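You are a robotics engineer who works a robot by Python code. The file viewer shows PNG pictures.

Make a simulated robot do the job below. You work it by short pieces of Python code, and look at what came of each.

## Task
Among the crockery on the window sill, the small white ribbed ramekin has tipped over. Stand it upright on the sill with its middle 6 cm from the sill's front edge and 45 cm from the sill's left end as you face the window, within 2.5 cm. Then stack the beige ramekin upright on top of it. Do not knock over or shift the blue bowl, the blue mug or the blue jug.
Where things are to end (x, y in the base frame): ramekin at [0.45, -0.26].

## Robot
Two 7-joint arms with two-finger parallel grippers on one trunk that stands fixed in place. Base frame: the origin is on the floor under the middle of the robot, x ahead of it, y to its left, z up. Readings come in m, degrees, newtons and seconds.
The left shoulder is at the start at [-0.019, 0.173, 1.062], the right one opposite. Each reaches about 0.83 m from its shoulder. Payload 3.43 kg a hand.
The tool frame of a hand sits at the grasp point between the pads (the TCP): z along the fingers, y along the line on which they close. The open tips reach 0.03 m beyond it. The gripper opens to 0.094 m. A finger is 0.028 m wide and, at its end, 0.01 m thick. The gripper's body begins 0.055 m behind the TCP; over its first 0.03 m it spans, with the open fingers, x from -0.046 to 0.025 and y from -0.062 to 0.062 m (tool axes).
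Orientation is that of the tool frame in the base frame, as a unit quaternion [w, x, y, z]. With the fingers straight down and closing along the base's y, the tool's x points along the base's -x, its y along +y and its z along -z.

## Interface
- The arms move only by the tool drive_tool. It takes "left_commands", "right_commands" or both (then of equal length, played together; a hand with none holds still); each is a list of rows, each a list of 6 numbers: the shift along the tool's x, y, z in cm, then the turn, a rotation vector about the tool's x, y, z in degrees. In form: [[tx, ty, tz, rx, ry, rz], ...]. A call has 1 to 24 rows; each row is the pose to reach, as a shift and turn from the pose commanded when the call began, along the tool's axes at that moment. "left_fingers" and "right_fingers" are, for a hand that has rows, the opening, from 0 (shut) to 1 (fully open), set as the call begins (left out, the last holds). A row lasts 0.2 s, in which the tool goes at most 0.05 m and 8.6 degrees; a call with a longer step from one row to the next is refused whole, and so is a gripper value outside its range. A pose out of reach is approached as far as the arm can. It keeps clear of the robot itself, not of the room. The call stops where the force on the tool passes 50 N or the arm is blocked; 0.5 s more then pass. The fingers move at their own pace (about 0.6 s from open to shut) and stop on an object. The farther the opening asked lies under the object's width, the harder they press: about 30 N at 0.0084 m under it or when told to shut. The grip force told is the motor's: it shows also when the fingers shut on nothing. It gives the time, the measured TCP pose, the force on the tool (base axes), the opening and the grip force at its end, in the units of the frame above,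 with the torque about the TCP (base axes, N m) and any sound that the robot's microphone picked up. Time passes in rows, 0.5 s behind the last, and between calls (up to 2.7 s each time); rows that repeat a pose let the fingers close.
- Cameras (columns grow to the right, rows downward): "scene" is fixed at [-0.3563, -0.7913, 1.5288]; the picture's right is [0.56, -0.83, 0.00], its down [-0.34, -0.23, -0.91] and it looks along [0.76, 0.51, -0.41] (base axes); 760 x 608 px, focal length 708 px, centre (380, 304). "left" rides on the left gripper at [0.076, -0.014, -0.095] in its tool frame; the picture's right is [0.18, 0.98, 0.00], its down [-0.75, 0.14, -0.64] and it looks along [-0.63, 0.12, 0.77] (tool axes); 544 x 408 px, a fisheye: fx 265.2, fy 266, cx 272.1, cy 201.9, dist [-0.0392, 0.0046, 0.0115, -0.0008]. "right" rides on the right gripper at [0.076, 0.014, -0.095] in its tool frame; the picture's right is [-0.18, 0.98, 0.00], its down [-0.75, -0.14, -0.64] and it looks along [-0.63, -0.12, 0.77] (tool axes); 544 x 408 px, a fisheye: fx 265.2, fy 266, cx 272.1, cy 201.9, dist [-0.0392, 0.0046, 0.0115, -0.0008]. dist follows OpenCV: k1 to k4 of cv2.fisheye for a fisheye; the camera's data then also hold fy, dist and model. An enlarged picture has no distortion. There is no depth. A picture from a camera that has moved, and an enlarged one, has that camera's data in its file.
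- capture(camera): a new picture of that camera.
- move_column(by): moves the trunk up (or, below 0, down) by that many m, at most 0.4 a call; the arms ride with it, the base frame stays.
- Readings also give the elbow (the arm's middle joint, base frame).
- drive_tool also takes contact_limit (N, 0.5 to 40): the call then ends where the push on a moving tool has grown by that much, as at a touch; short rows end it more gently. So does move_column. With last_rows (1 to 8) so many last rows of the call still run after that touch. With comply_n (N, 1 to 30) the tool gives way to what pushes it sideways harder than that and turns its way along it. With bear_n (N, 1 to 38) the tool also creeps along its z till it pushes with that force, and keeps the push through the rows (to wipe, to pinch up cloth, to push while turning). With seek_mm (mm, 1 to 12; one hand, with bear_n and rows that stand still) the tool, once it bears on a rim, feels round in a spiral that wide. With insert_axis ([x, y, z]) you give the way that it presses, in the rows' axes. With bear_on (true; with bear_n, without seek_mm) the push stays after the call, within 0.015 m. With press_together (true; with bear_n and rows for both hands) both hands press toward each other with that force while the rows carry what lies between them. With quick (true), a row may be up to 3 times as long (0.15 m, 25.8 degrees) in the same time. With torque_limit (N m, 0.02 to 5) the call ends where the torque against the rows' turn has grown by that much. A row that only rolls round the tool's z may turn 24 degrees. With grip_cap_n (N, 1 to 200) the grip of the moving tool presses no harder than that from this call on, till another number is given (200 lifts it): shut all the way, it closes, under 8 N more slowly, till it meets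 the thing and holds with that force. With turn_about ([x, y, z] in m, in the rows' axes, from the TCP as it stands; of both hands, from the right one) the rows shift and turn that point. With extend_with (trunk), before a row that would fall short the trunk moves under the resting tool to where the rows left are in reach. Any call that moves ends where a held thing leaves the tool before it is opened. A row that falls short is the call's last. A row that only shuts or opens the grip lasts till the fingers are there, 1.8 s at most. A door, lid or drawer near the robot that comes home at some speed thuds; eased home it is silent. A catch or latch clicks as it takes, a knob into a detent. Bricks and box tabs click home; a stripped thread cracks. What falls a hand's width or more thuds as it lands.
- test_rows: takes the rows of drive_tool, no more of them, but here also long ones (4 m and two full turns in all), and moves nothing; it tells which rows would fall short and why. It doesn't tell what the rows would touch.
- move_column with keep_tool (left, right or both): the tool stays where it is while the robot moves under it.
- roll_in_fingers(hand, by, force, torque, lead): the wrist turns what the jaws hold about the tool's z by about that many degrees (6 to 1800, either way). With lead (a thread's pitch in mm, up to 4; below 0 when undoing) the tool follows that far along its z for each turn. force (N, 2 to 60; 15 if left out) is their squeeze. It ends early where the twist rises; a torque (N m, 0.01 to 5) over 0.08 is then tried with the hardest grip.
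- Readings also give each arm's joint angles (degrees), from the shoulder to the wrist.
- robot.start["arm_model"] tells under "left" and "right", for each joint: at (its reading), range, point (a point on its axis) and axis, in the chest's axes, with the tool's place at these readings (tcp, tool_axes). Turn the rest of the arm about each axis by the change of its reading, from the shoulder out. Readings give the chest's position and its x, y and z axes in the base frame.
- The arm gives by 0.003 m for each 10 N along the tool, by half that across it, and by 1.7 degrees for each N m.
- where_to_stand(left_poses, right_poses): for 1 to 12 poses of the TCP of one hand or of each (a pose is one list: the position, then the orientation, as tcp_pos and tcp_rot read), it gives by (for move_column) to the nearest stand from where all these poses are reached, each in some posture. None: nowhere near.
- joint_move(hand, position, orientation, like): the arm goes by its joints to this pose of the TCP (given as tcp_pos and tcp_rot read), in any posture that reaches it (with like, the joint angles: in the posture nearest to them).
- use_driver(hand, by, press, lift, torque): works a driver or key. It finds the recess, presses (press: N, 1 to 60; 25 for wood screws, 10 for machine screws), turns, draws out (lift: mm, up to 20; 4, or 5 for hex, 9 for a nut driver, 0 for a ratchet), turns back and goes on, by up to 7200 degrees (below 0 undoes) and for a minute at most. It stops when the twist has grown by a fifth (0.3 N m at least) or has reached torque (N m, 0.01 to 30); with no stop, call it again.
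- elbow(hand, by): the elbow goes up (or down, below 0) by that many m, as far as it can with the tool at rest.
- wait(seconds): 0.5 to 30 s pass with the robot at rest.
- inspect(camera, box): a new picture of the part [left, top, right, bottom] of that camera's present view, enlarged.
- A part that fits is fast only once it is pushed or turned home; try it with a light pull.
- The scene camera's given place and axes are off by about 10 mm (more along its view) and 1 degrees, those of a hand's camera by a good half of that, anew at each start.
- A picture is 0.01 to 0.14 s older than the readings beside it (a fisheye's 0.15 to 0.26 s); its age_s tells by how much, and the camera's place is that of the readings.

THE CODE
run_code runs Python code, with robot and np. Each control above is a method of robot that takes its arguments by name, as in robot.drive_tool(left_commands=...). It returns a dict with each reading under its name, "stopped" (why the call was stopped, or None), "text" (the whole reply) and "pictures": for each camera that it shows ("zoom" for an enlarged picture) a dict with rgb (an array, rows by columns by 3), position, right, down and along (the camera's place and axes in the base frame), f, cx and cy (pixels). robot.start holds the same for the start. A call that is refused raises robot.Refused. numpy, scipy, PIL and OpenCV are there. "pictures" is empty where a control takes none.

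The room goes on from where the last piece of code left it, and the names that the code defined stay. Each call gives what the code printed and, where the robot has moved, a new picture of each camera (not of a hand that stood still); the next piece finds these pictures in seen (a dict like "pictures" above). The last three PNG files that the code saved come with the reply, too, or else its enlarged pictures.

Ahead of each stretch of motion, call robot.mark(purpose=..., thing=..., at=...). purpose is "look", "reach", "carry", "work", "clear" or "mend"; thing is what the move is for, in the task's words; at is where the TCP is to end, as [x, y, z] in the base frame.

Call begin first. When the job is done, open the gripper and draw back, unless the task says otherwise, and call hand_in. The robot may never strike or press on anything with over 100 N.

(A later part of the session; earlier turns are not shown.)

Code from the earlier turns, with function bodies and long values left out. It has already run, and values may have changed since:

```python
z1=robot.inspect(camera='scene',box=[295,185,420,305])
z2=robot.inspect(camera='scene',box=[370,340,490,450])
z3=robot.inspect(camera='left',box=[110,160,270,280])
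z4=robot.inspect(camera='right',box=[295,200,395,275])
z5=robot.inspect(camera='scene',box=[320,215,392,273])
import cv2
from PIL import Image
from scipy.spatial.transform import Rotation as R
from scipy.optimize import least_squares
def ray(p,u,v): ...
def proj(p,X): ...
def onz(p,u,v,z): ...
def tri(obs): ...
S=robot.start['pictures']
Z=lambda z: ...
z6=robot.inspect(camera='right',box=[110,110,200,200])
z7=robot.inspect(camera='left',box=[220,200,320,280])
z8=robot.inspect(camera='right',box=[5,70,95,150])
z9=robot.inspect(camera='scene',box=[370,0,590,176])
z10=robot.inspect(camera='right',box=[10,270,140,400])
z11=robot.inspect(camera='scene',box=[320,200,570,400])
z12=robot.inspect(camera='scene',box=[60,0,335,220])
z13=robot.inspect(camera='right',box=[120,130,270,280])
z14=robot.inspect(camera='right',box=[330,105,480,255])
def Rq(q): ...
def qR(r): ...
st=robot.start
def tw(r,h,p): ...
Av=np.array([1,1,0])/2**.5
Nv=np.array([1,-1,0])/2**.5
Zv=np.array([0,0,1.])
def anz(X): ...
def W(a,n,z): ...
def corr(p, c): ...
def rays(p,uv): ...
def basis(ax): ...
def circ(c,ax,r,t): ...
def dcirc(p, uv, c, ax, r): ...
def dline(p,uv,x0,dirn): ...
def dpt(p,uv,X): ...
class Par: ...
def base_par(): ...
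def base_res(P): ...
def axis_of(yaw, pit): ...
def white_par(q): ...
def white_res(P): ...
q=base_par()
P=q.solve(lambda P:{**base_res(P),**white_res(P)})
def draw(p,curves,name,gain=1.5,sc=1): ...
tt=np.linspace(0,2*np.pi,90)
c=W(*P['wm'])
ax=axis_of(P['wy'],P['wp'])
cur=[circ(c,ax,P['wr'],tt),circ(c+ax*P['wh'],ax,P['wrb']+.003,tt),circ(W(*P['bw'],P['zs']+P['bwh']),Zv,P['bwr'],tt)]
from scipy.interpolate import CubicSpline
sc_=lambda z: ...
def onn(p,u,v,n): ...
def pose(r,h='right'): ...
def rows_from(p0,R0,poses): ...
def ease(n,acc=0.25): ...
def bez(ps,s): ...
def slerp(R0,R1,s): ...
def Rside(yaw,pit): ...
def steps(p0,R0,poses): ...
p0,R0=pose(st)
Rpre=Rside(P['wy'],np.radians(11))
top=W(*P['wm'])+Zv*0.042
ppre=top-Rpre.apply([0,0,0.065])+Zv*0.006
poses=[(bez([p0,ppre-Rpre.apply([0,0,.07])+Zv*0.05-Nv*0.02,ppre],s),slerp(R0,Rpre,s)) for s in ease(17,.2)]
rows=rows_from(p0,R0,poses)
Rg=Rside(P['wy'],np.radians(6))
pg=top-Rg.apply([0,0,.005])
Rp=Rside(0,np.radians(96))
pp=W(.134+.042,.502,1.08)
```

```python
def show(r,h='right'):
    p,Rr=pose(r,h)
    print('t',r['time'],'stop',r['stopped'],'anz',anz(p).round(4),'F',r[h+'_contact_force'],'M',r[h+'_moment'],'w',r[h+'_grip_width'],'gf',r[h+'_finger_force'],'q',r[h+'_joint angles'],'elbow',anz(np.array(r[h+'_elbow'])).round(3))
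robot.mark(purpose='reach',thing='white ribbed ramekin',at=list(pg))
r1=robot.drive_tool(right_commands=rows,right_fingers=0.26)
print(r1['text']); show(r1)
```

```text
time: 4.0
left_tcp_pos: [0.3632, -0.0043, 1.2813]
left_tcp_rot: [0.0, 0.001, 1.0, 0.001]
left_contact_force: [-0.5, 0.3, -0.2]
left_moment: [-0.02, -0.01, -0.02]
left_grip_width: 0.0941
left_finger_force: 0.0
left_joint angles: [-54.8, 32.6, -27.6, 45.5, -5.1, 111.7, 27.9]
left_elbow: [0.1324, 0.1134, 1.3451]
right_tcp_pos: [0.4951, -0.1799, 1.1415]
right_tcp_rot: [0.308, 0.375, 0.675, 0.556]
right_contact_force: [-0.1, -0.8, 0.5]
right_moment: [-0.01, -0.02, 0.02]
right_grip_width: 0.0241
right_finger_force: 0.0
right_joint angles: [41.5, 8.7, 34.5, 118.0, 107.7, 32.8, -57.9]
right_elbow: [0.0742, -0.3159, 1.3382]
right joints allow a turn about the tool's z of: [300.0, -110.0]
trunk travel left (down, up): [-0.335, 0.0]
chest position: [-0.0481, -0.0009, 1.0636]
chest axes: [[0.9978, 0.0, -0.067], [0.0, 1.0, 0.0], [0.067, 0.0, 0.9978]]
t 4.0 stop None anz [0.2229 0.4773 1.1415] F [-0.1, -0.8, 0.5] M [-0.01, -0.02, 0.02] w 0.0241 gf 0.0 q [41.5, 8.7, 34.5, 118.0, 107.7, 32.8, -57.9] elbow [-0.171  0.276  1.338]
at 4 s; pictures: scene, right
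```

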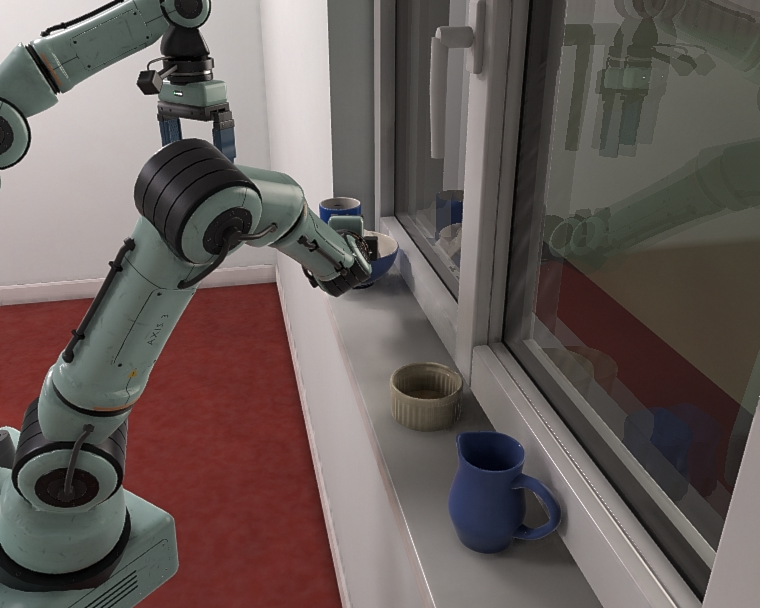

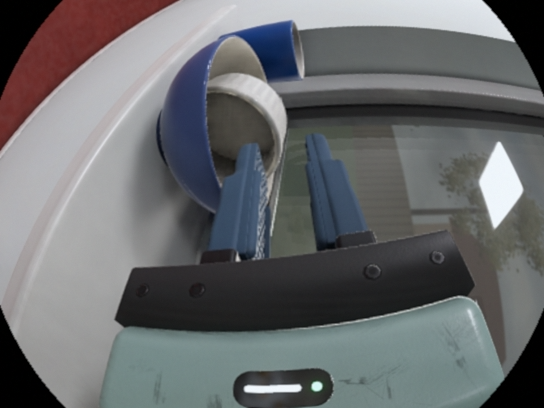

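```python
z15=robot.inspect(camera='right',box=[150,25,350,225])
print(z15.keys())
Image.fromarray(Z(z15)['rgb']).resize((1088,1088),Image.BICUBIC).save('a.png')
draw(corr(Z(z15),P['cr']),cur,'b.png',gain=1,sc=2)
z16=robot.inspect(camera='left',box=[0,0,240,240])
Image.fromarray(Z(z16)['rgb']).save('c.png')
```

```text
dict_keys(['stopped', 'text', '2.08 times; it has an f, cx and cy of its own', 'pictures'])
at 4 s; pictures: a.png, b.png, c.png
```

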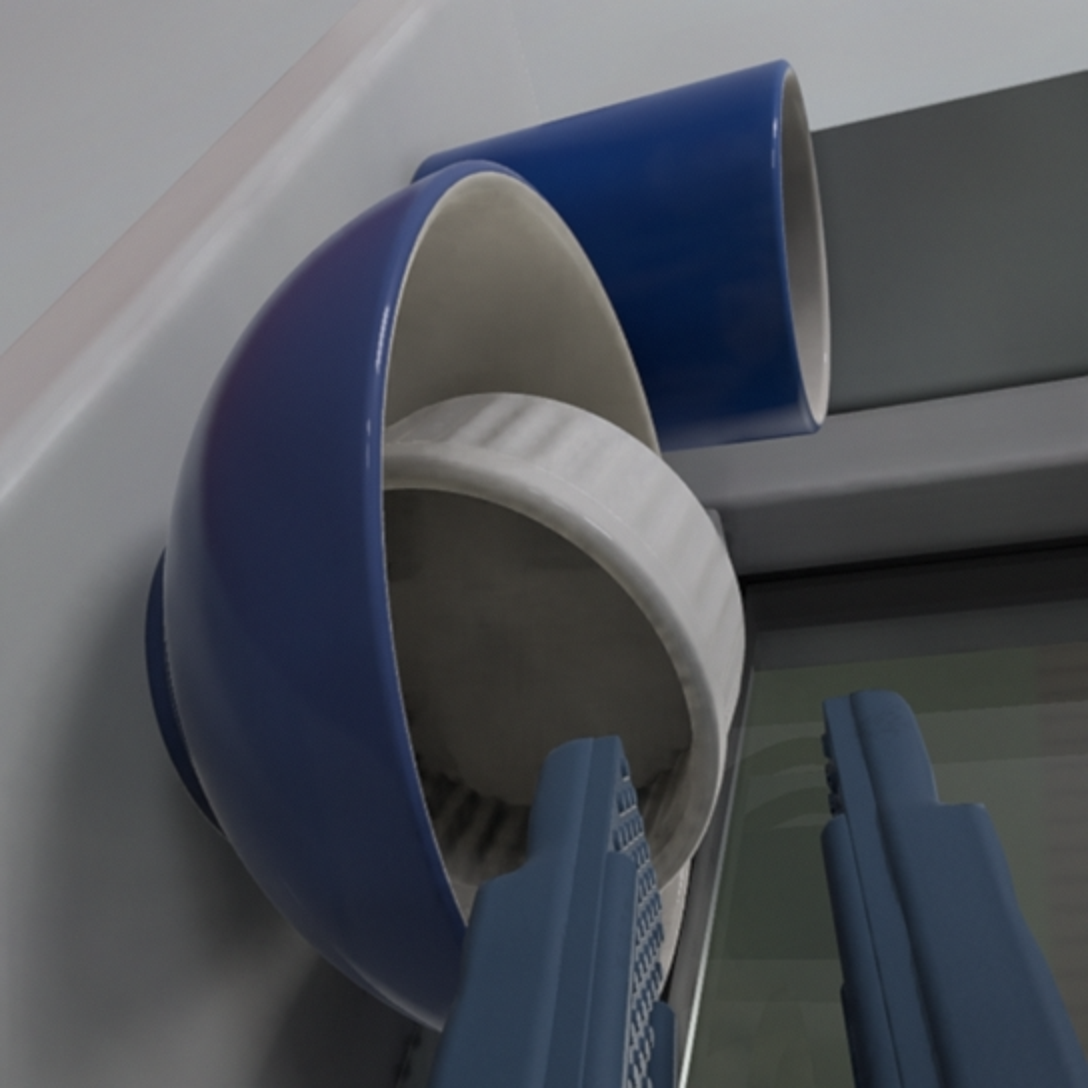

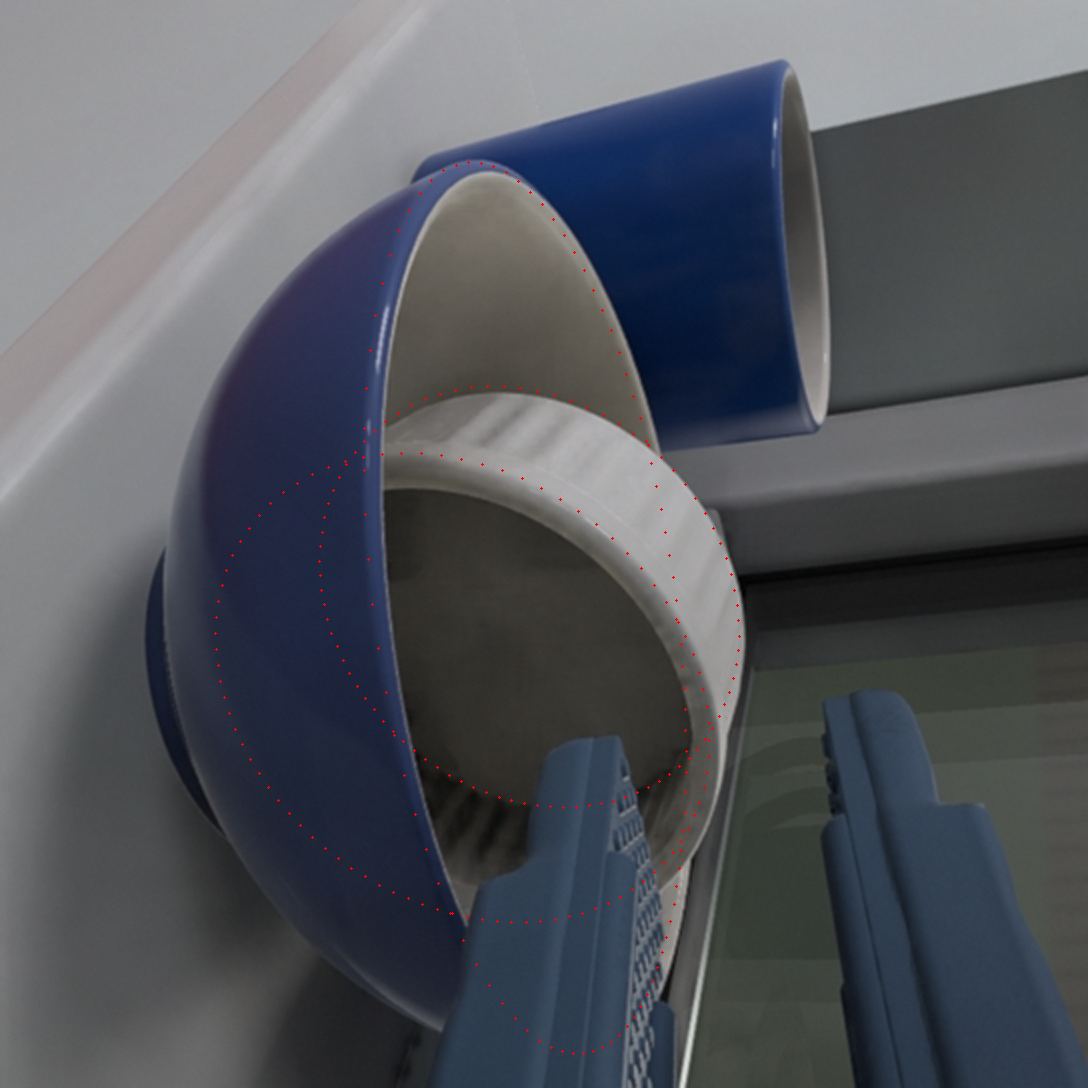

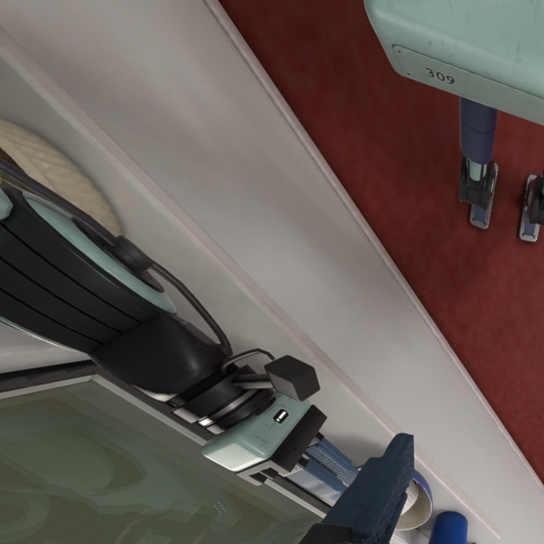

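```python
H=lambda L:np.array(L)/2.
def res15(P):
    p=corr(Z(z15),P['cr']);o={}
    c=W(*P['wm']);ax=axis_of(P['wy'],P['wp']);t=P['wt']
    o['15i']=(dcirc(p,H([(390,489),(440,489),(500,504),(560,535),(610,575),(650,622),(680,680)]),c,ax,P['wr'])+P['wti'])/.0005
    o['15o']=(dcirc(p,H([(724,770),(717,805),(700,843),(670,879)]),c,ax,P['wr'])-t)/.0005
    o['15c']=(dcirc(p,H([(400,461),(470,472),(540,498),(610,548),(660,603),(697,670),(712,740)]),c,ax,P['wr']))/.001
    o['15b']=(dcirc(p,H([(460,398),(510,393),(560,402),(620,428),(670,468),(710,520),(737,580),(745,640)]),c+ax*P['wh'],ax,P['wrb'])-.003)/.0005
    c=W(*P['bw'],P['zs']+P['bwh'])
    o['15bw']=np.r_[dcirc(p,H([(396,320),(385,420),(383,500),(390,610),(410,740),(440,850),(464,918)]),c,Zv,P['bwr'])+.0015,dcirc(p,H([(560,215),(600,285),(635,370),(660,450),(688,880),(672,970)]),c,Zv,P['bwr'])-.0015]/.0006
    o['15f']=(dcirc(p,H([(152,580),(145,640),(155,720),(185,790)]),W(*P['bw'],P['zs']+.001),Zv,P['bwf'])-.001)/.0007
    return o
q=base_par(); white_par(q); q.add('wti',.004,.001)
P=q.solve(lambda P:{**base_res(P),**white_res(P),**res15(P)})
c=W(*P['wm']);ax=axis_of(P['wy'],P['wp'])
cur=[circ(c,ax,P['wr'],tt),circ(c+ax*P['wh'],ax,P['wrb']+.003,tt),circ(W(*P['bw'],P['zs']+P['bwh']),Zv,P['bwr'],tt)]
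# finger profile in tool frame (on plane x=+0.014)
pc=corr(Z(z15),P['cr']);p1,R1=pose(r1)
def ontool(pc,r,uv,x=.014):
    p1,R1=pose(r);o,d=rays(pc,uv);o=R1.inv().apply(o-p1);d=R1.inv().apply(d);return (o+d*((x-o[0])/d[:,:1])).round(4)
print(ontool(pc,r1,H([(620,737),(550,750),(527,855),(480,885),(440,1050),(632,855),(823,702),(900,695),(940,803),(985,808),(1085,1050),(823,828)])))
print(ontool(corr(seen['right'],P['cr']),r1,[(208,250),(201,252),(374,231),(367,231),(133,267),(445,230)]))
```

```text
cs [-0.003  -0.0045  0.0011 -0.0242  0.0158  0.0085] +- [0.0026 0.0021 0.0042 0.0019 0.0021 0.0024]
cr [-0.0054  0.0021 -0.001  -0.0022 -0.0052 -0.0012] +- [0.0005 0.0007 0.0007 0.0026 0.0019 0.0022]
cl [ 0.0034 -0.0059 -0.0054  0.0011 -0.0019 -0.0025] +- [0.001  0.0012 0.0026 0.0039 0.0032 0.0057]
tipw 0.0133 +- 0.0002
tipz 0.0299 +- 0.0006
zs 1.0304 +- 0.0014
nf 0.4424 +- 0.0012
yaw 0.0007 +- 0.0024
aend 0.5738 +- 0.0044
bg [-0.1043  0.5129] +- [0.0008 0.0016]
bgh 0.0438 +- 0.0011
bgr 0.0424 +- 0.0003
bgt 0.0023 +- 0.0006
bgrb 0.0398 +- 0.0007
bw [0.3073 0.5003] +- [0.0013 0.001 ]
bwh 0.0665 +- 0.0011
bwr 0.0727 +- 0.0004
bwf 0.0338 +- 0.0013
hd [-0.0905  0.5216  1.3453] +- [0.0025 0.0035 0.002 ]
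fc [-0.1225  0.5638  1.0712] +- [0.0025 0.0034 0.0034]
wm [0.2851 0.4951 1.0811] +- [0.0014 0.0011 0.0007]
wy 0.2307 +- 0.0088
wp 0.0088 +- 0.0148
wr 0.0428 +- 0.0005
wt 0.0022 +- 0.0004
wh 0.0401 +- 0.0014
wrb 0.0393 +- 0.0006
wti 0.0034 +- 0.0003
{'tipR': 0.3, 'tipL': 0.2, 'tipS': 0.4, 'tipS2': 0.3, 'edge': 0.7, 'corner': 0.3, 'bgo': 0.3, 'bgi': 0.4, 'bgb': 0.2, 'bwo': 0.3, 'bwi': 0.4, 'bwf': 0.2, 'hd': 0.0, 'fc': 0.1, 'wo': 0.4, 'wo2': 0.3, 'wb': 0.3, 'wR': 0.6, 'wL': 0.4, '15i': 0.2, '15o': 0.4, '15c': 0.4, '15b': 0.3, '15bw': 0.3, '15f': 0.2}
[[ 0.014  -0.0134  0.0274]
 [ 0.014  -0.0224  0.0271]
 [ 0.014  -0.0226  0.0035]
 [ 0.014  -0.0273 -0.0009]
 [ 0.014  -0.0271 -0.0263]
 [ 0.014  -0.0108  0.0003]
 [ 0.014   0.0119  0.0275]
 [ 0.014   0.0209  0.0259]
 [ 0.014   0.0213  0.0009]
 [ 0.014   0.0254 -0.0013]
 [ 0.014   0.0257 -0.0364]
 [ 0.014   0.0093 -0.0003]]
[[ 0.014  -0.0272 -0.042 ]
 [ 0.014  -0.0297 -0.0426]
 [ 0.014   0.0271 -0.043 ]
 [ 0.014   0.0249 -0.0425]
 [ 0.014  -0.0574 -0.0476]
 [ 0.014   0.0514 -0.0482]]
at 4 s; pictures: none, as the robot has not moved
```

```python
P2=dict(P)
Rg=Rside(P['wy'],np.radians(6)); h0=axis_of(P['wy'],0)
pg=W(*P['wm'])-h0*0.007+Zv*0.0435
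zg=Rg.apply([0,0,1])
p1,R1=pose(r1)
d1=(pg-p1)@zg; off=p1-(pg-zg*d1)
def ss(x): x=np.clip(x,0,1); return x*x*(3-2*x)
poses=[(pg-zg*d1*(1-s)+off*(1-ss(s/0.55)),slerp(R1,Rg,ss(s/0.9))) for s in ease(9,.25)]
print(d1,off,steps(p1,R1,poses))
hw=.0095
for p,Rr in poses:
    f=lambda y,z:(lambda X:np.round([(X-W(*P['wm']))@h0,X[2]-P['wm'][2]],4))(p+Rr.apply([0,y,z]))
    print('lower pad tip',f(-hw,.03),'pad root',f(-hw,.004),'upper tip',f(hw,.03),'under step',f(-hw-.014,0),'bracket',f(-hw-.017,-.042),'body',f(-.03,-.053))
print('bowl rim', (W(*P['bw'],0)-W(*P['wm']))@h0-P['bwr'], P['zs']+P['bwh']+.0015-P['wm'][2])
```

```text
0.059100633907435224 [-0.0006535   0.00319135  0.01070729] (np.float64(0.0097), np.float64(1.23))
lower pad tip [-0.0351  0.045 ] pad root [-0.0606  0.05  ] upper tip [-0.0315  0.0636] under step [-0.0672  0.037 ] bracket [-0.109   0.0421] body [-0.1205  0.0408]
lower pad tip [-0.0294  0.0431] pad root [-0.0549  0.0479] upper tip [-0.0258  0.0617] under step [-0.0615  0.0349] bracket [-0.1033  0.0399] body [-0.1148  0.0385]
lower pad tip [-0.021   0.0387] pad root [-0.0466  0.0432] upper tip [-0.0177  0.0574] under step [-0.0529  0.0301] bracket [-0.0948  0.0344] body [-0.1063  0.0328]
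lower pad tip [-0.0124  0.0345] pad root [-0.0381  0.0384] upper tip [-0.0095  0.0533] under step [-0.0442  0.0252] bracket [-0.0861  0.0286] body [-0.0975  0.0268]
lower pad tip [-0.0035  0.0328] pad root [-0.0293  0.0362] upper tip [-0.001   0.0516] under step [-0.0351  0.0228] bracket [-0.0771  0.0254] body [-0.0885  0.0233]
lower pad tip [0.0054 0.0324] pad root [-0.0204  0.0353] upper tip [0.0076 0.0512] under step [-0.026   0.0219] bracket [-0.0681  0.0237] body [-0.0794  0.0214]
lower pad tip [0.0141 0.0317] pad root [-0.0118  0.0344] upper tip [0.0161 0.0506] under step [-0.0172  0.0209] bracket [-0.0593  0.0224] body [-0.0706  0.02  ]
lower pad tip [0.0199 0.0311] pad root [-0.0059  0.0338] upper tip [0.0219 0.05  ] under step [-0.0114  0.0203] bracket [-0.0535  0.0217] body [-0.0648  0.0194]
lower pad tip [0.0218 0.0309] pad root [-0.004   0.0336] upper tip [0.0238 0.0498] under step [-0.0095  0.0201] bracket [-0.0515  0.0215] body [-0.0628  0.0192]
bowl rim -0.05000796947643277 0.01729036815232865
at 4 s; pictures: none, as the robot has not moved
```

```python
robot.mark(purpose='reach',thing='white ribbed ramekin',at=list(pg))
r2=robot.drive_tool(right_commands=rows_from(p1,R1,poses),right_fingers=0.205)
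show(r2); print(anz(pg), np.degrees((pose(r2)[1].inv()*Rg).as_rotvec()))
z17=robot.inspect(camera='right',box=[130,40,370,280])
draw(corr(Z(z17),P['cr']),cur,'b.png',gain=1.2,sc=2)
```

```text
t 6.2 stop None anz [0.277  0.494  1.1252] F [-0.7, 0.2, 0.2] M [0.0, -0.01, 0.0] w 0.0194 gf 0.1 q [37.3, 21.9, 37.4, 111.1, 120.6, 31.3, -76.2] elbow [-0.154  0.33   1.297]
[0.27830542 0.49345472 1.12461501] [ 0.27341576 -0.24569363  0.23116743]
at 6 s; pictures: scene, right, b.png
```

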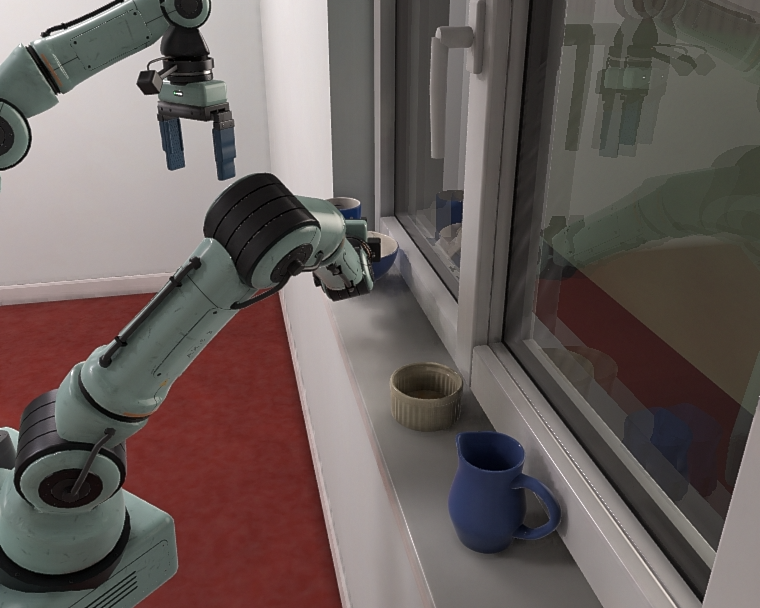

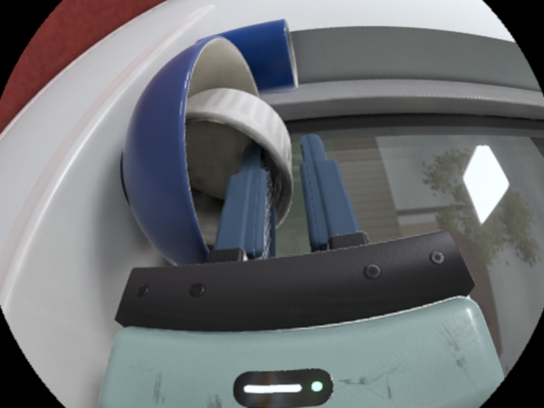

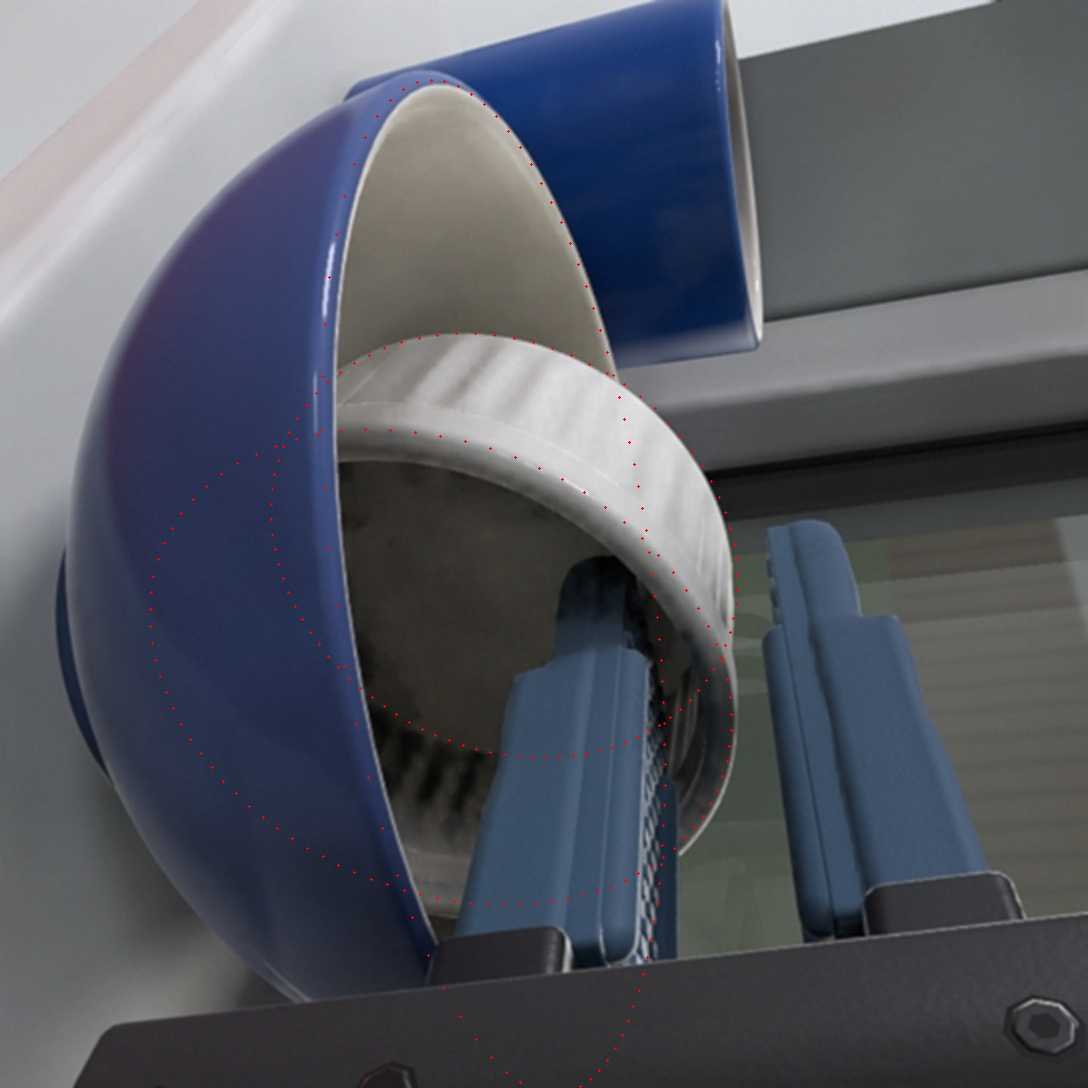

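```python
r3=robot.drive_tool(right_commands=[[0,0,0,0,0,0]],right_fingers=0.0)
show(r3); print(r3['text'][-300:])
z18=robot.inspect(camera='right',box=[130,40,370,280])
draw(corr(Z(z18),P['cr']),cur,'b.png',gain=1.2,sc=2)
```

```text
t 7.5 stop None anz [0.2764 0.4935 1.1259] F [-0.2, -0.2, 1.2] M [-0.05, 0.07, -0.01] w 0.0063 gf 30.2 q [37.3, 21.8, 37.4, 111.0, 120.4, 31.0, -75.9] elbow [-0.15   0.328  1.301]
37.4, 111.0, 120.4, 31.0, -75.9]
right_elbow: [0.1263, -0.3378, 1.3009]
right joints allow a turn about the tool's z of: [310.0, -100.0]
trunk travel left (down, up): [-0.335, 0.0]
chest position: [-0.0485, -0.0009, 1.0632]
chest axes: [[0.9977, 0.0, -0.0681], [0.0, 1.0, 0.0], [0.0681, 0.0, 0.9977]]
at 8 s; pictures: scene, right, b.png
```

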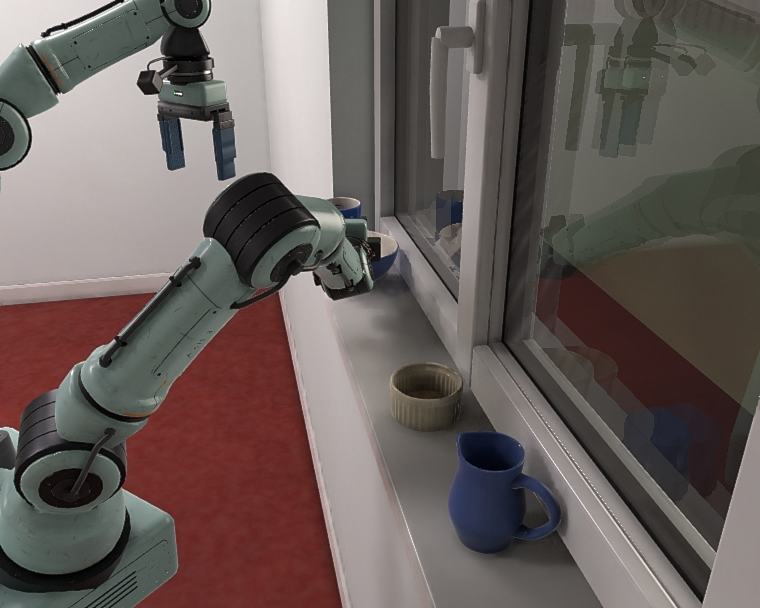

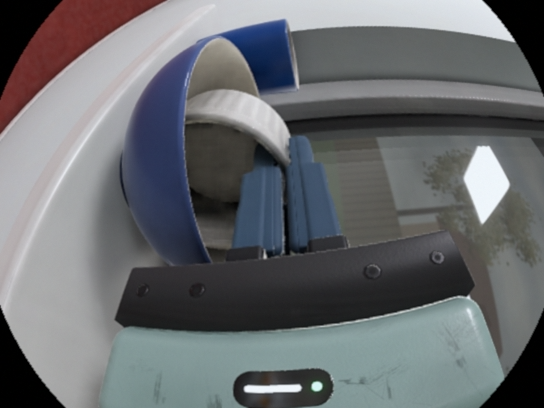

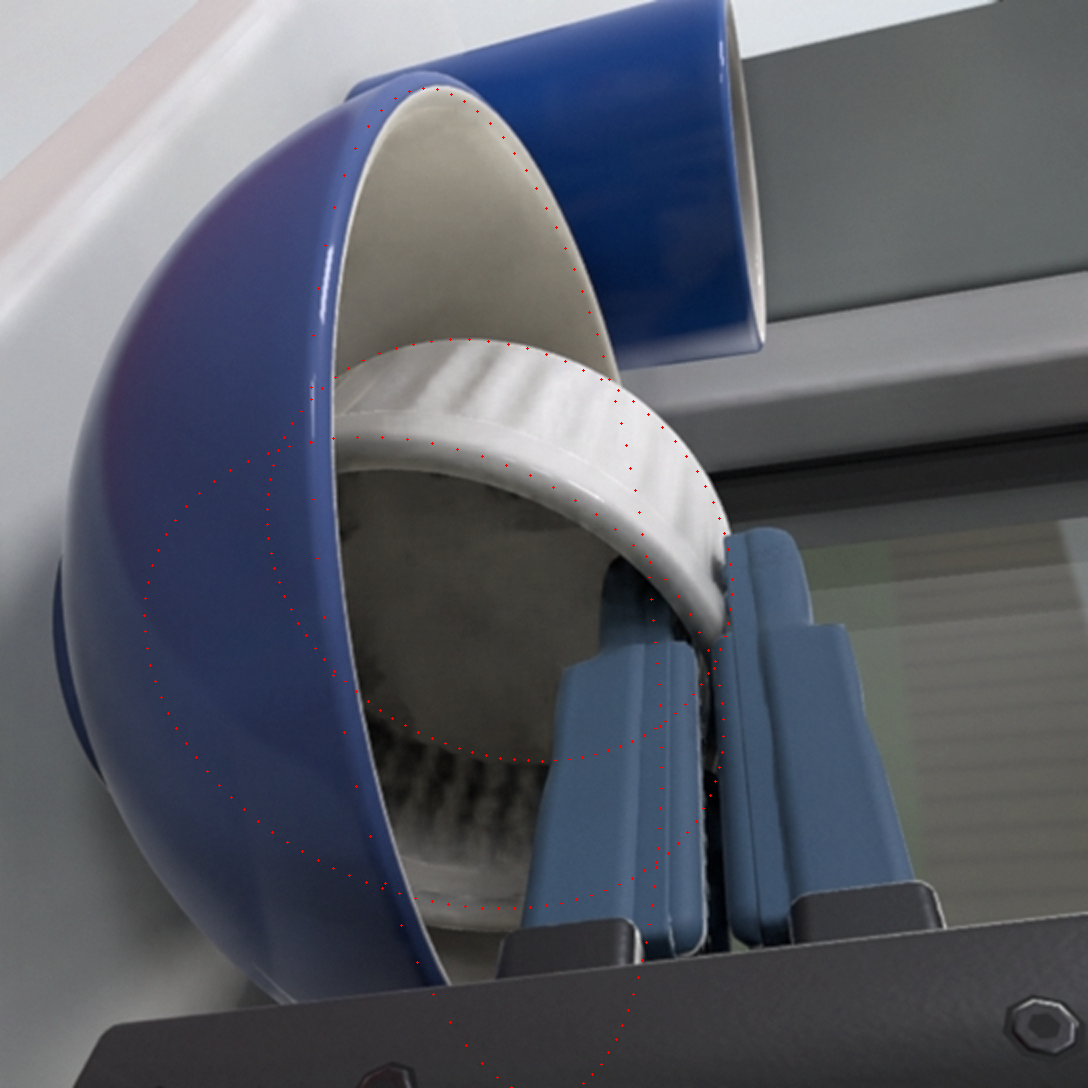

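```python
def refine(p,curve,mask=None,sign=0,half=5,minc=4):
    # snap projected closed curve to strongest edge along its normal
    g=cv2.GaussianBlur(p['rgb'].astype(np.float32),(0,0),0.7)
    uv=proj(p,curve);T=np.gradient(uv,axis=0);N=np.stack([T[:,1],-T[:,0]],1);N/=np.linalg.norm(N,axis=1)[:,None]
    N*=np.sign(np.sum(N*(uv-uv.mean(0)),1))[:,None]
    out=[];s=np.arange(-half,half+.01,.25)
    for i,(u,n) in enumerate(zip(uv,N)):
        if mask is not None and not mask(u): continue
        pts=(u+s[:,None]*n).astype(np.float32)
        v=cv2.remap(g,pts[None,:,0],pts[None,:,1],cv2.INTER_LINEAR)[0]
        d=(v[4:]-v[:-4]); e=np.linalg.norm(d,axis=1) if sign==0 else sign*d.sum(1)/1.73
        j=e.argmax()
        if e[j]>minc: out.append(pts[j+2])
    return np.array(out)
p3,R3=pose(r3)
pc=corr(Z(z18),P['cr'])
def fit_white(pc,c0,ax0,inner,base,outer,extra=None):
    q=Par();q.add('c',c0,.01);q.add('d',[0,0],.2);e1,e2=basis(ax0)
    def A(Q): a=ax0+e1*Q['d'][0]+e2*Q['d'][1]; return a/np.linalg.norm(a)
    def f(Q):
        c=Q['c'];ax=A(Q)
        o={'i':(dcirc(pc,inner,c,ax,P2['wr'])+P2['wti'])/.0004,'b':(dcirc(pc,base,c+ax*P2['wh'],ax,P2['wrb'])-.003)/.0004,'o':(dcirc(pc,outer,c,ax,P2['wr'])-P2['wt'])/.0004}
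        if extra: o.update(extra(c,ax))
        return o
    Q=q.solve(f); return Q['c'],A(Q)
inn=H([(345,473),(400,468),(460,476),(520,497),(580,529),(640,574),(690,622)])
bas=H([(380,355),(430,341),(480,338),(540,349),(600,374),(660,420),(705,475),(728,525)])
out=H([(425,923),(470,930),(515,931)])
cw,aw=fit_white(pc,W(*P['wm']),axis_of(P['wy'],0),inn,bas,out)
ct=R3.inv().apply(cw-p3);at=R3.inv().apply(aw);print(anz(cw),anz(aw),'in tool',ct,at)
def ram_pts(ct,at):
    t=np.linspace(0,2*np.pi,60);e1=np.cross(at,[1,0,0]);e1/=np.linalg.norm(e1);e2=np.cross(at,e1)
    return np.concatenate([ct+at*h+r*(np.cos(t)[:,None]*e1+np.sin(t)[:,None]*e2) for h,r in((-.002,.045),(.01,.045),(.02,.044),(.03,.043),(.043,.0423))])
def upright(Rn,at):
    a=Rn.apply(at);v=np.cross(a,-Zv);return R.from_rotvec(v/np.linalg.norm(v)*np.arcsin(np.linalg.norm(v)))*Rn
Rp=upright(Rside(0,np.pi/2),at)
tgt=W(.130,.5015,P['zs'])
pp=tgt-Rp.apply(ct+at*.0431); ph=pp+Zv*0.022
print('place',pp,anz(pp))
bowlrim=circ(W(*P['bw'],P['zs']+P['bwh']),Zv,P['bwr'],np.linspace(0,6.283,200))
K=np.array([p3,p3+Zv*.04,p3+Zv*.078-h0*.002,W(.255,.493,1.225),W(.215,.497,1.21),W(.182,.50,1.16),ph])
def spline(K):
    d=np.r_[0,np.cumsum(np.linalg.norm(np.diff(K,axis=0),axis=1))];return CubicSpline(d/d[-1],K,bc_type='natural'),d[-1]
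sp,L=spline(K)
def lin_e(x,acc=.2):
    t=np.clip(x,0,1);v=1/(1-acc);return float(np.where(t<acc,v*t*t/(2*acc),np.where(t>1-acc,1-v*(1-t)**2/(2*acc),v*(t-acc/2))))
n=23
poses=[(sp(s),slerp(R3,Rp,lin_e((i+1-6)/(n-6-1)))) for i,s in enumerate(ease(n,.18))]
print(L,steps(p3,R3,poses))
for p,Rr in poses:
    X=p+Rr.apply(ram_pts(ct,at));print(anz(p).round(3),'rim clr',np.linalg.norm(X[:,None]-bowlrim[None],axis=2).min().round(3),'zmin',X[:,2].min().round(3),'nmax',(X@Nv).max().round(3))
rows=rows_from(p3,R3,poses);print(robot.test_rows(right_commands=rows)['text'])
```

```text
c [ 0.549  -0.1496  1.0839] +- [0.0005 0.0002 0.0003]
d [0.051 0.005] +- [0.0107 0.007 ]
{'i': 0.9, 'b': 0.3, 'o': 0.2}
[0.28241127 0.49401277 1.08394821] [ 0.97337148  0.22350377 -0.0509316 ] in tool [ 0.00100106 -0.04111173  0.01025124] [0.00171318 0.052104   0.99864019]
place [ 0.47664329 -0.23397829  1.08163241] [0.17159007 0.50248533 1.08163241]
0.2670218379826377 (np.float64(0.0157), np.float64(6.86))
[0.276 0.493 1.128] rim clr 0.021 zmin 1.04 nmax 0.545
[0.276 0.494 1.133] rim clr 0.02 zmin 1.045 nmax 0.545
[0.276 0.494 1.141] rim clr 0.019 zmin 1.054 nmax 0.545
[0.276 0.494 1.153] rim clr 0.021 zmin 1.066 nmax 0.545
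[0.277 0.493 1.167] rim clr 0.024 zmin 1.08 nmax 0.545
[0.277 0.493 1.182] rim clr 0.031 zmin 1.094 nmax 0.545
[0.277 0.493 1.196] rim clr 0.038 zmin 1.108 nmax 0.544
[0.272 0.493 1.21 ] rim clr 0.041 zmin 1.12 nmax 0.544
[0.262 0.493 1.221] rim clr 0.041 zmin 1.128 nmax 0.543
[0.25  0.493 1.226] rim clr 0.041 zmin 1.13 nmax 0.542
[0.236 0.495 1.224] rim clr 0.031 zmin 1.126 nmax 0.542
[0.223 0.496 1.216] rim clr 0.025 zmin 1.118 nmax 0.543
[0.211 0.497 1.206] rim clr 0.037 zmin 1.109 nmax 0.543
[0.201 0.498 1.195] rim clr 0.045 zmin 1.101 nmax 0.543
[0.193 0.499 1.184] rim clr 0.044 zmin 1.093 nmax 0.543
[0.186 0.5   1.171] rim clr 0.037 zmin 1.085 nmax 0.543
[0.181 0.5   1.158] rim clr 0.036 zmin 1.078 nmax 0.543
[0.178 0.501 1.145] rim clr 0.042 zmin 1.072 nmax 0.544
[0.175 0.501 1.131] rim clr 0.052 zmin 1.067 nmax 0.545
[0.173 0.502 1.119] rim clr 0.056 zmin 1.062 nmax 0.546
[0.172 0.502 1.111] rim clr 0.059 zmin 1.058 nmax 0.546
[0.172 0.502 1.105] rim clr 0.059 zmin 1.054 nmax 0.546
[0.172 0.502 1.104] rim clr 0.06 zmin 1.053 nmax 0.546
every row is in reach
at 8 s; pictures: scene
```

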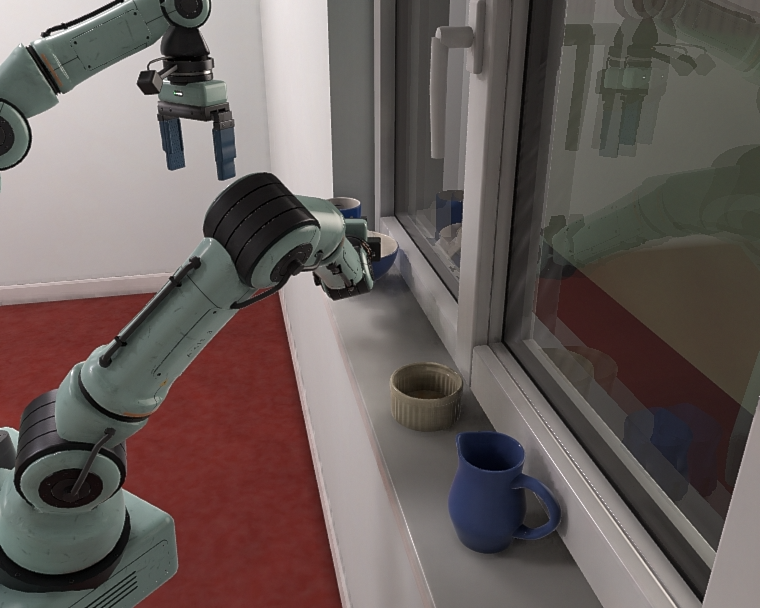

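```python
robot.mark(purpose='carry',thing='white ribbed ramekin',at=list(pp))
r4=robot.drive_tool(right_commands=rows)
show(r4); print(anz(ph), np.degrees((pose(r4)[1].inv()*Rp).as_rotvec()))
p4,R4=pose(r4)
c=p4+R4.apply(ct);ax=R4.apply(at)
cur=[circ(c,ax,P['wr'],tt),circ(c+ax*P['wh'],ax,P['wrb']+.003,tt),circ(W(*P['bw'],P['zs']+P['bwh']),Zv,P['bwr'],tt)]
z19=robot.inspect(camera='right',box=[130,40,370,280])
draw(corr(Z(z19),P['cr']),cur,'a.png',gain=1.2,sc=2)
z20=robot.inspect(camera='scene',box=[295,215,470,355])
draw(corr(Z(z20),P['cs']),cur,'b.png',gain=1.2,sc=1)
z21=robot.inspect(camera='left',box=[20,70,130,180])
draw(corr(Z(z21),P['cl']),cur,'c.png',gain=1.2,sc=1)
```

```text
t 12.7 stop None anz [0.1713 0.5025 1.103 ] F [0.2, -0.3, -1.6] M [0.04, -0.03, 0.0] w 0.0063 gf 29.7 q [1.8, 30.0, 12.5, 63.5, -28.4, 89.1, 55.3] elbow [-0.049  0.317  1.294]
[0.17159007 0.50248533 1.10363241] [ 0.04903739 -0.00704933 -0.3278138 ]
at 13 s; pictures: scene, right, a.png, b.png, c.png
```

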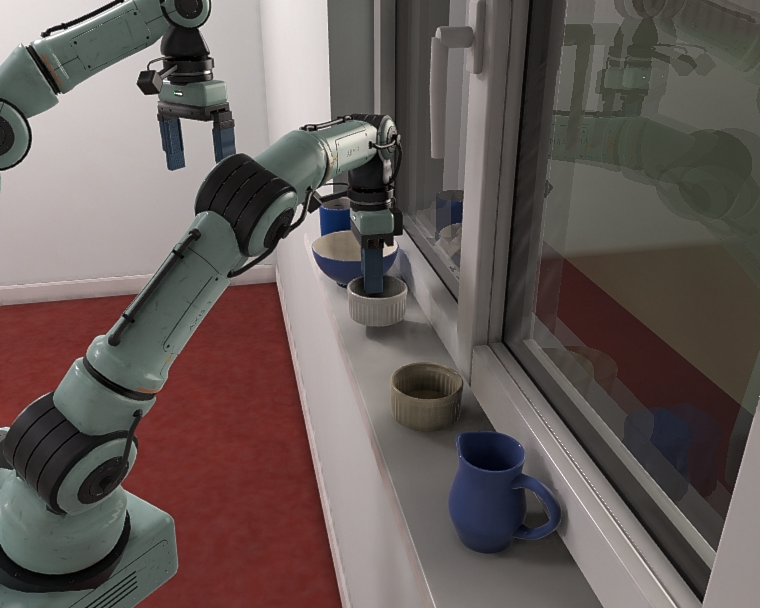

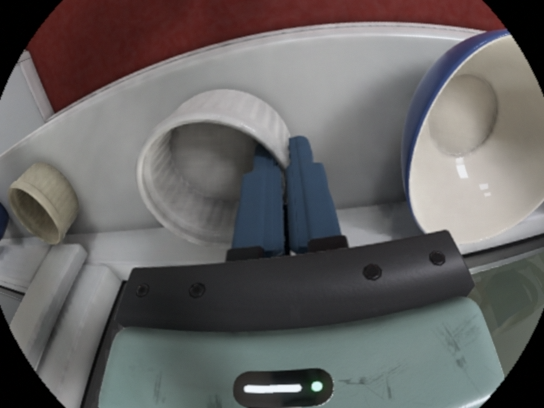

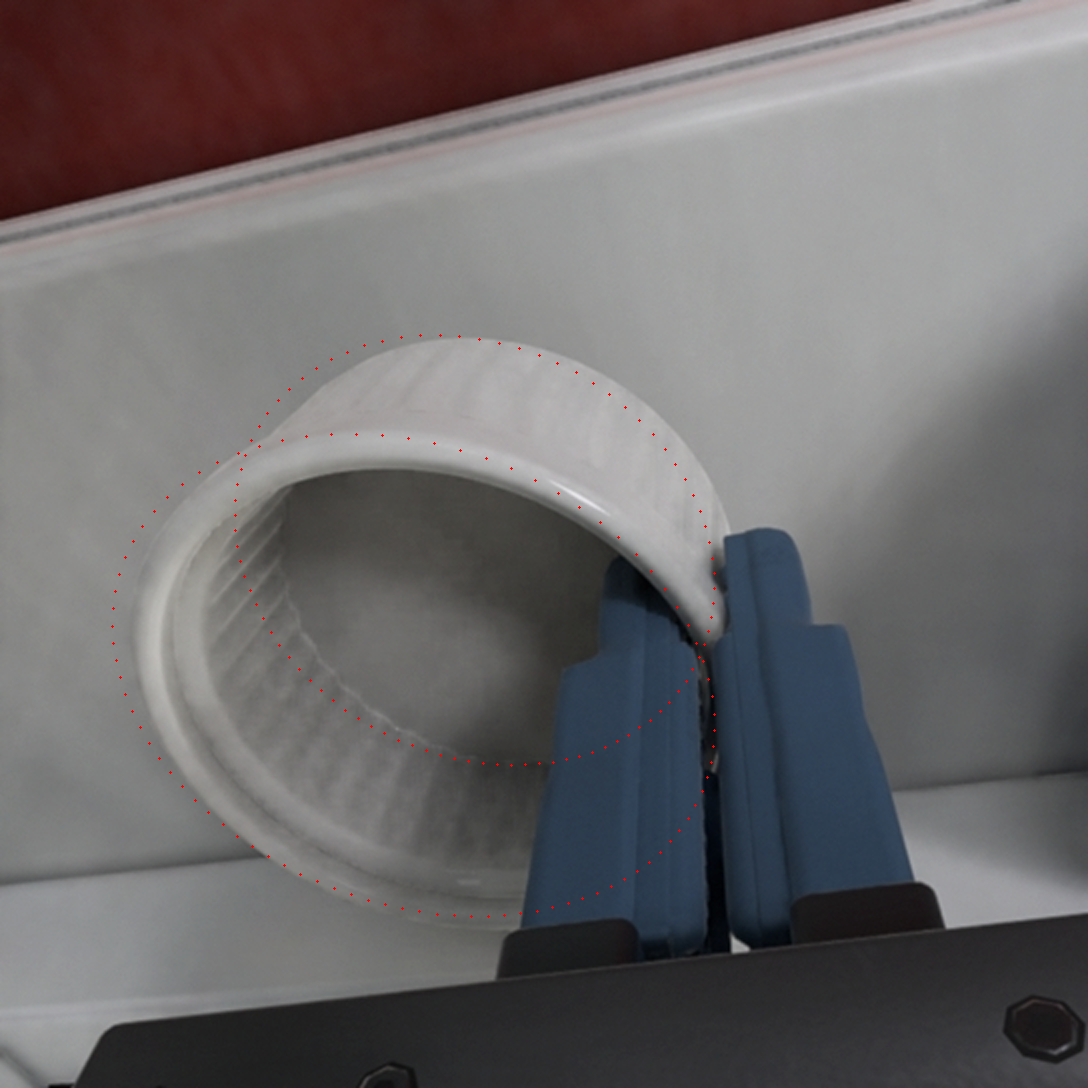

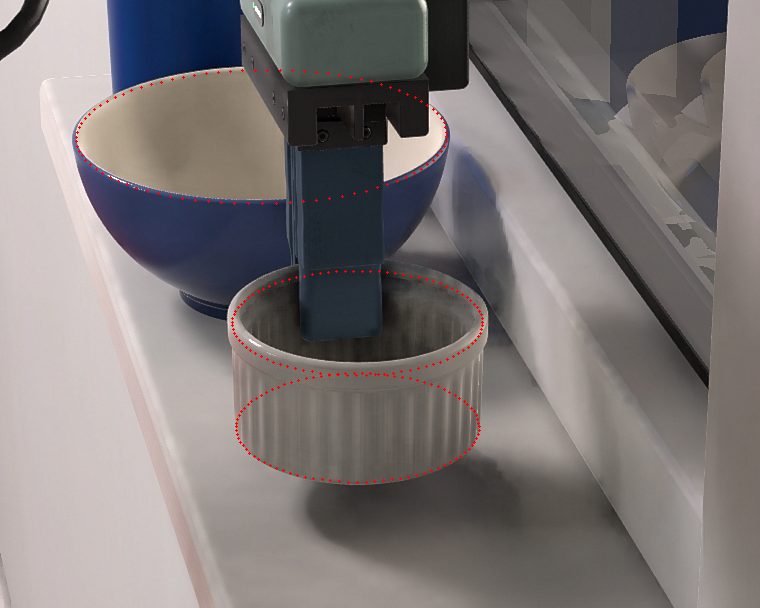

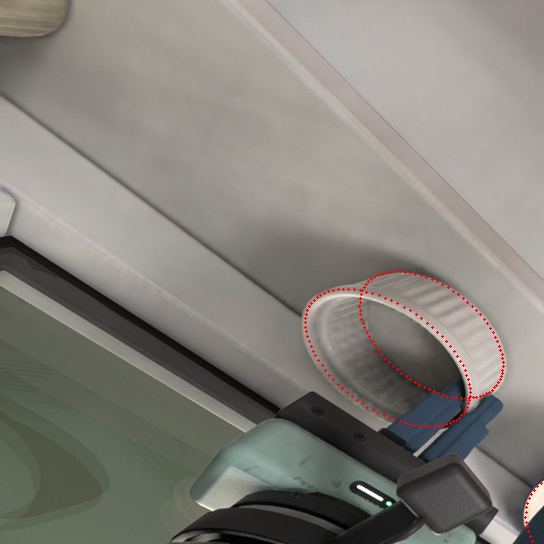

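```python
def camtool(p,r):
    p0,R0=pose(r);return R0.inv().apply(p['position']-p0).round(4),R0.inv().apply([p['right'],p['down'],p['along']]).round(4)
for p_,r_ in((S['right'],st),(Z(z15),r1),(Z(z17),r2),(Z(z18),r3),(Z(z19),r4)): print(*camtool(p_,r_)[0],camtool(p_,r_)[1].ravel())
def res_w2(P,c,ax):
    pr=corr(Z(z19),P['cr']);ps=corr(Z(z20),P['cs']);pl=corr(Z(z21),P['cl']);o={}
    cb=c+ax*P['wh']
    o['ri']=(dcirc(pr,H([(300,483),(345,473),(400,468),(460,476),(520,497),(580,529),(640,574),(690,622)]),c,ax,P['wr'])+P['wti'])/.0004
    o['rb']=(dcirc(pr,H([(340,377),(380,354),(430,340),(480,338),(540,349),(600,374),(660,420),(705,475),(728,525)]),cb,ax,P['wrb'])-.003)/.0004
    o['ro']=(dcirc(pr,H([(145,560),(132,630),(142,710),(180,780),(250,850),(330,897),(425,923),(470,930),(515,931)]),c,ax,P['wr'])-P['wt'])/.0004
    o['si']=(dcirc(ps,[(260,339),(300,355),(360,362),(420,354),(460,338)],c,ax,P['wr'])+P['wti'])/.0005
    o['so']=(dcirc(ps,[(228,318),(240,292),(265,276),(290,267),(400,264),(440,274),(475,295),(489,320)],c,ax,P['wr'])-P['wt'])/.0005
    o['sb']=(dcirc(ps,[(240,440),(265,463),(310,480),(360,485),(410,479),(455,461),(477,440)],cb,ax,P['wrb'])-.003)/.0005
    o['lb']=(dcirc(pl,[(400,270),(440,281),(475,307),(497,338),(505,365)],cb,ax,P['wrb'])-.003)/.001
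    o['lo']=(dcirc(pl,[(303,320),(312,356),(340,394)],c,ax,P['wr'])-P['wt'])/.001
    o['li']=(dcirc(pl,[(360,298),(400,312),(440,344),(463,380)],c,ax,P['wr'])+P['wti'])/.001
    return o
def ax2(d): a=-Zv+Av*d[0]+Nv*d[1]; return a/np.linalg.norm(a)
q=base_par(); white_par(q); q.add('wti',.004,.001); q.add('w2',anz(c),.01); q.add('w2d',[0,0],.1)
P=q.solve(lambda P:{**base_res(P),**white_res(P),**res15(P),**res_w2(P,W(*P['w2']),ax2(P['w2d']))})
```

```text
0.0758 0.0128 -0.0934 [-0.1806  0.9836  0.0011 -0.7535 -0.1377 -0.6429 -0.632  -0.1169  0.766 ]
0.076 0.0122 -0.095 [-1.840e-01  9.829e-01  3.000e-04 -7.537e-01 -1.408e-01 -6.419e-01
 -6.310e-01 -1.183e-01  7.668e-01]
0.0764 0.0108 -0.095 [-1.830e-01  9.831e-01  8.000e-04 -7.532e-01 -1.396e-01 -6.429e-01
 -6.318e-01 -1.182e-01  7.660e-01]
0.0766 0.0115 -0.094 [-1.834e-01  9.830e-01  9.000e-04 -7.538e-01 -1.401e-01 -6.421e-01
 -6.310e-01 -1.184e-01  7.667e-01]
0.075 0.0151 -0.0942 [-0.185   0.9828 -0.0016 -0.7537 -0.143  -0.6415 -0.6306 -0.1174  0.7672]
cs [-0.002  -0.0043 -0.0022 -0.0243  0.0158  0.007 ] +- [0.0021 0.0021 0.0035 0.0018 0.0018 0.0019]
cr [-0.0053  0.0018 -0.001  -0.0038 -0.0063 -0.0021] +- [0.0004 0.0005 0.0005 0.0015 0.0017 0.002 ]
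cl [ 0.0024 -0.0071 -0.0028 -0.0029 -0.0002 -0.0073] +- [0.0007 0.0009 0.0017 0.0028 0.0025 0.0026]
tipw 0.0133 +- 0.0002
tipz 0.03 +- 0.0005
zs 1.0295 +- 0.0012
nf 0.4434 +- 0.0008
yaw 0.0002 +- 0.0022
aend 0.5757 +- 0.0038
bg [-0.1046  0.5144] +- [0.0006 0.001 ]
bgh 0.0441 +- 0.0011
bgr 0.0426 +- 0.0002
bgt 0.0022 +- 0.0006
bgrb 0.04 +- 0.0006
bw [0.3087 0.5013] +- [0.0009 0.0007]
bwh 0.0666 +- 0.0011
bwr 0.0731 +- 0.0004
bwf 0.0345 +- 0.0013
hd [-0.0906  0.5226  1.3455] +- [0.0025 0.0033 0.002 ]
fc [-0.1228  0.5654  1.0705] +- [0.0025 0.0031 0.0034]
wm [0.2853 0.4959 1.0805] +- [0.0009 0.0007 0.0005]
wy 0.2275 +- 0.0072
wp 0.0141 +- 0.0097
wr 0.0431 +- 0.0004
wt 0.002 +- 0.0004
wh 0.0414 +- 0.0005
wrb 0.0395 +- 0.0003
wti 0.003 +- 0.0003
w2 [0.1333 0.5035 1.0945] +- [0.0004 0.0006 0.0004]
w2d [ 0.0008 -0.0057] +- [0.0053 0.0053]
{'tipR': 0.3, 'tipL': 0.3, 'tipS': 0.4, 'tipS2': 0.3, 'edge': 0.7, 'corner': 0.4, 'bgo': 0.3, 'bgi': 0.4, 'bgb': 0.2, 'bwo': 0.4, 'bwi': 0.3, 'bwf': 0.2, 'hd': 0.0, 'fc': 0.1, 'wo': 0.5, 'wo2': 0.3, 'wb': 0.4, 'wR': 0.5, 'wL': 0.4, '15i': 0.2, '15o': 0.6, '15c': 0.3, '15b': 0.3, '15bw': 0.4, '15f': 0.2, 'ri': 0.8, 'rb': 0.4, 'ro': 0.9, 'si': 0.4, 'so': 0.7, 'sb': 0.4, 'lb': 0.8, 'lo': 0.8, 'li': 0.2}
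at 13 s; pictures: none, as the robot has not moved
```

```python
P3=dict(P)
dz=[.004,.009,.013,.016,.018,.0195,.0205,.0215,.0225,.0235]
poses=[(p4-Zv*d-Av*0.002*min(1,d/.013),R4) for d in dz]
robot.mark(purpose='carry',thing='white ribbed ramekin',at=list(p4-Zv*.021-Av*.002))
r5=robot.drive_tool(right_commands=rows_from(p4,R4,poses),contact_limit=2.5)
show(r5);print(r5['text'][:200])
z22=robot.inspect(camera='scene',box=[320,255,445,355])
```

```text
t 15.4 stop stopped in row 10 (right hand): the force on the tool changed by as much as was asked; the commanded pose now lies on the row's line, as far along as the tool got anz [0.171  0.5024 1.082 ] F [-0.8, 0.4, -1.7] M [0.05, -0.04, 0.04] w 0.0062 gf 30.1 q [2.7, 29.7, 12.0, 67.7, -28.3, 85.2, 55.9] elbow [-0.057  0.318  1.292]
time: 15.4
left_tcp_pos: [0.3631, -0.0044, 1.2813]
left_tcp_rot: [0.0, 0.001, 1.0, 0.001]
left_contact_force: [-0.5, 0.1, 0.4]
left_moment: [0.0, 0.01, -0.01]
left_grip_width: 0.0941
left_finger_force
at 15 s; pictures: scene, right, 037_zoom.png
```

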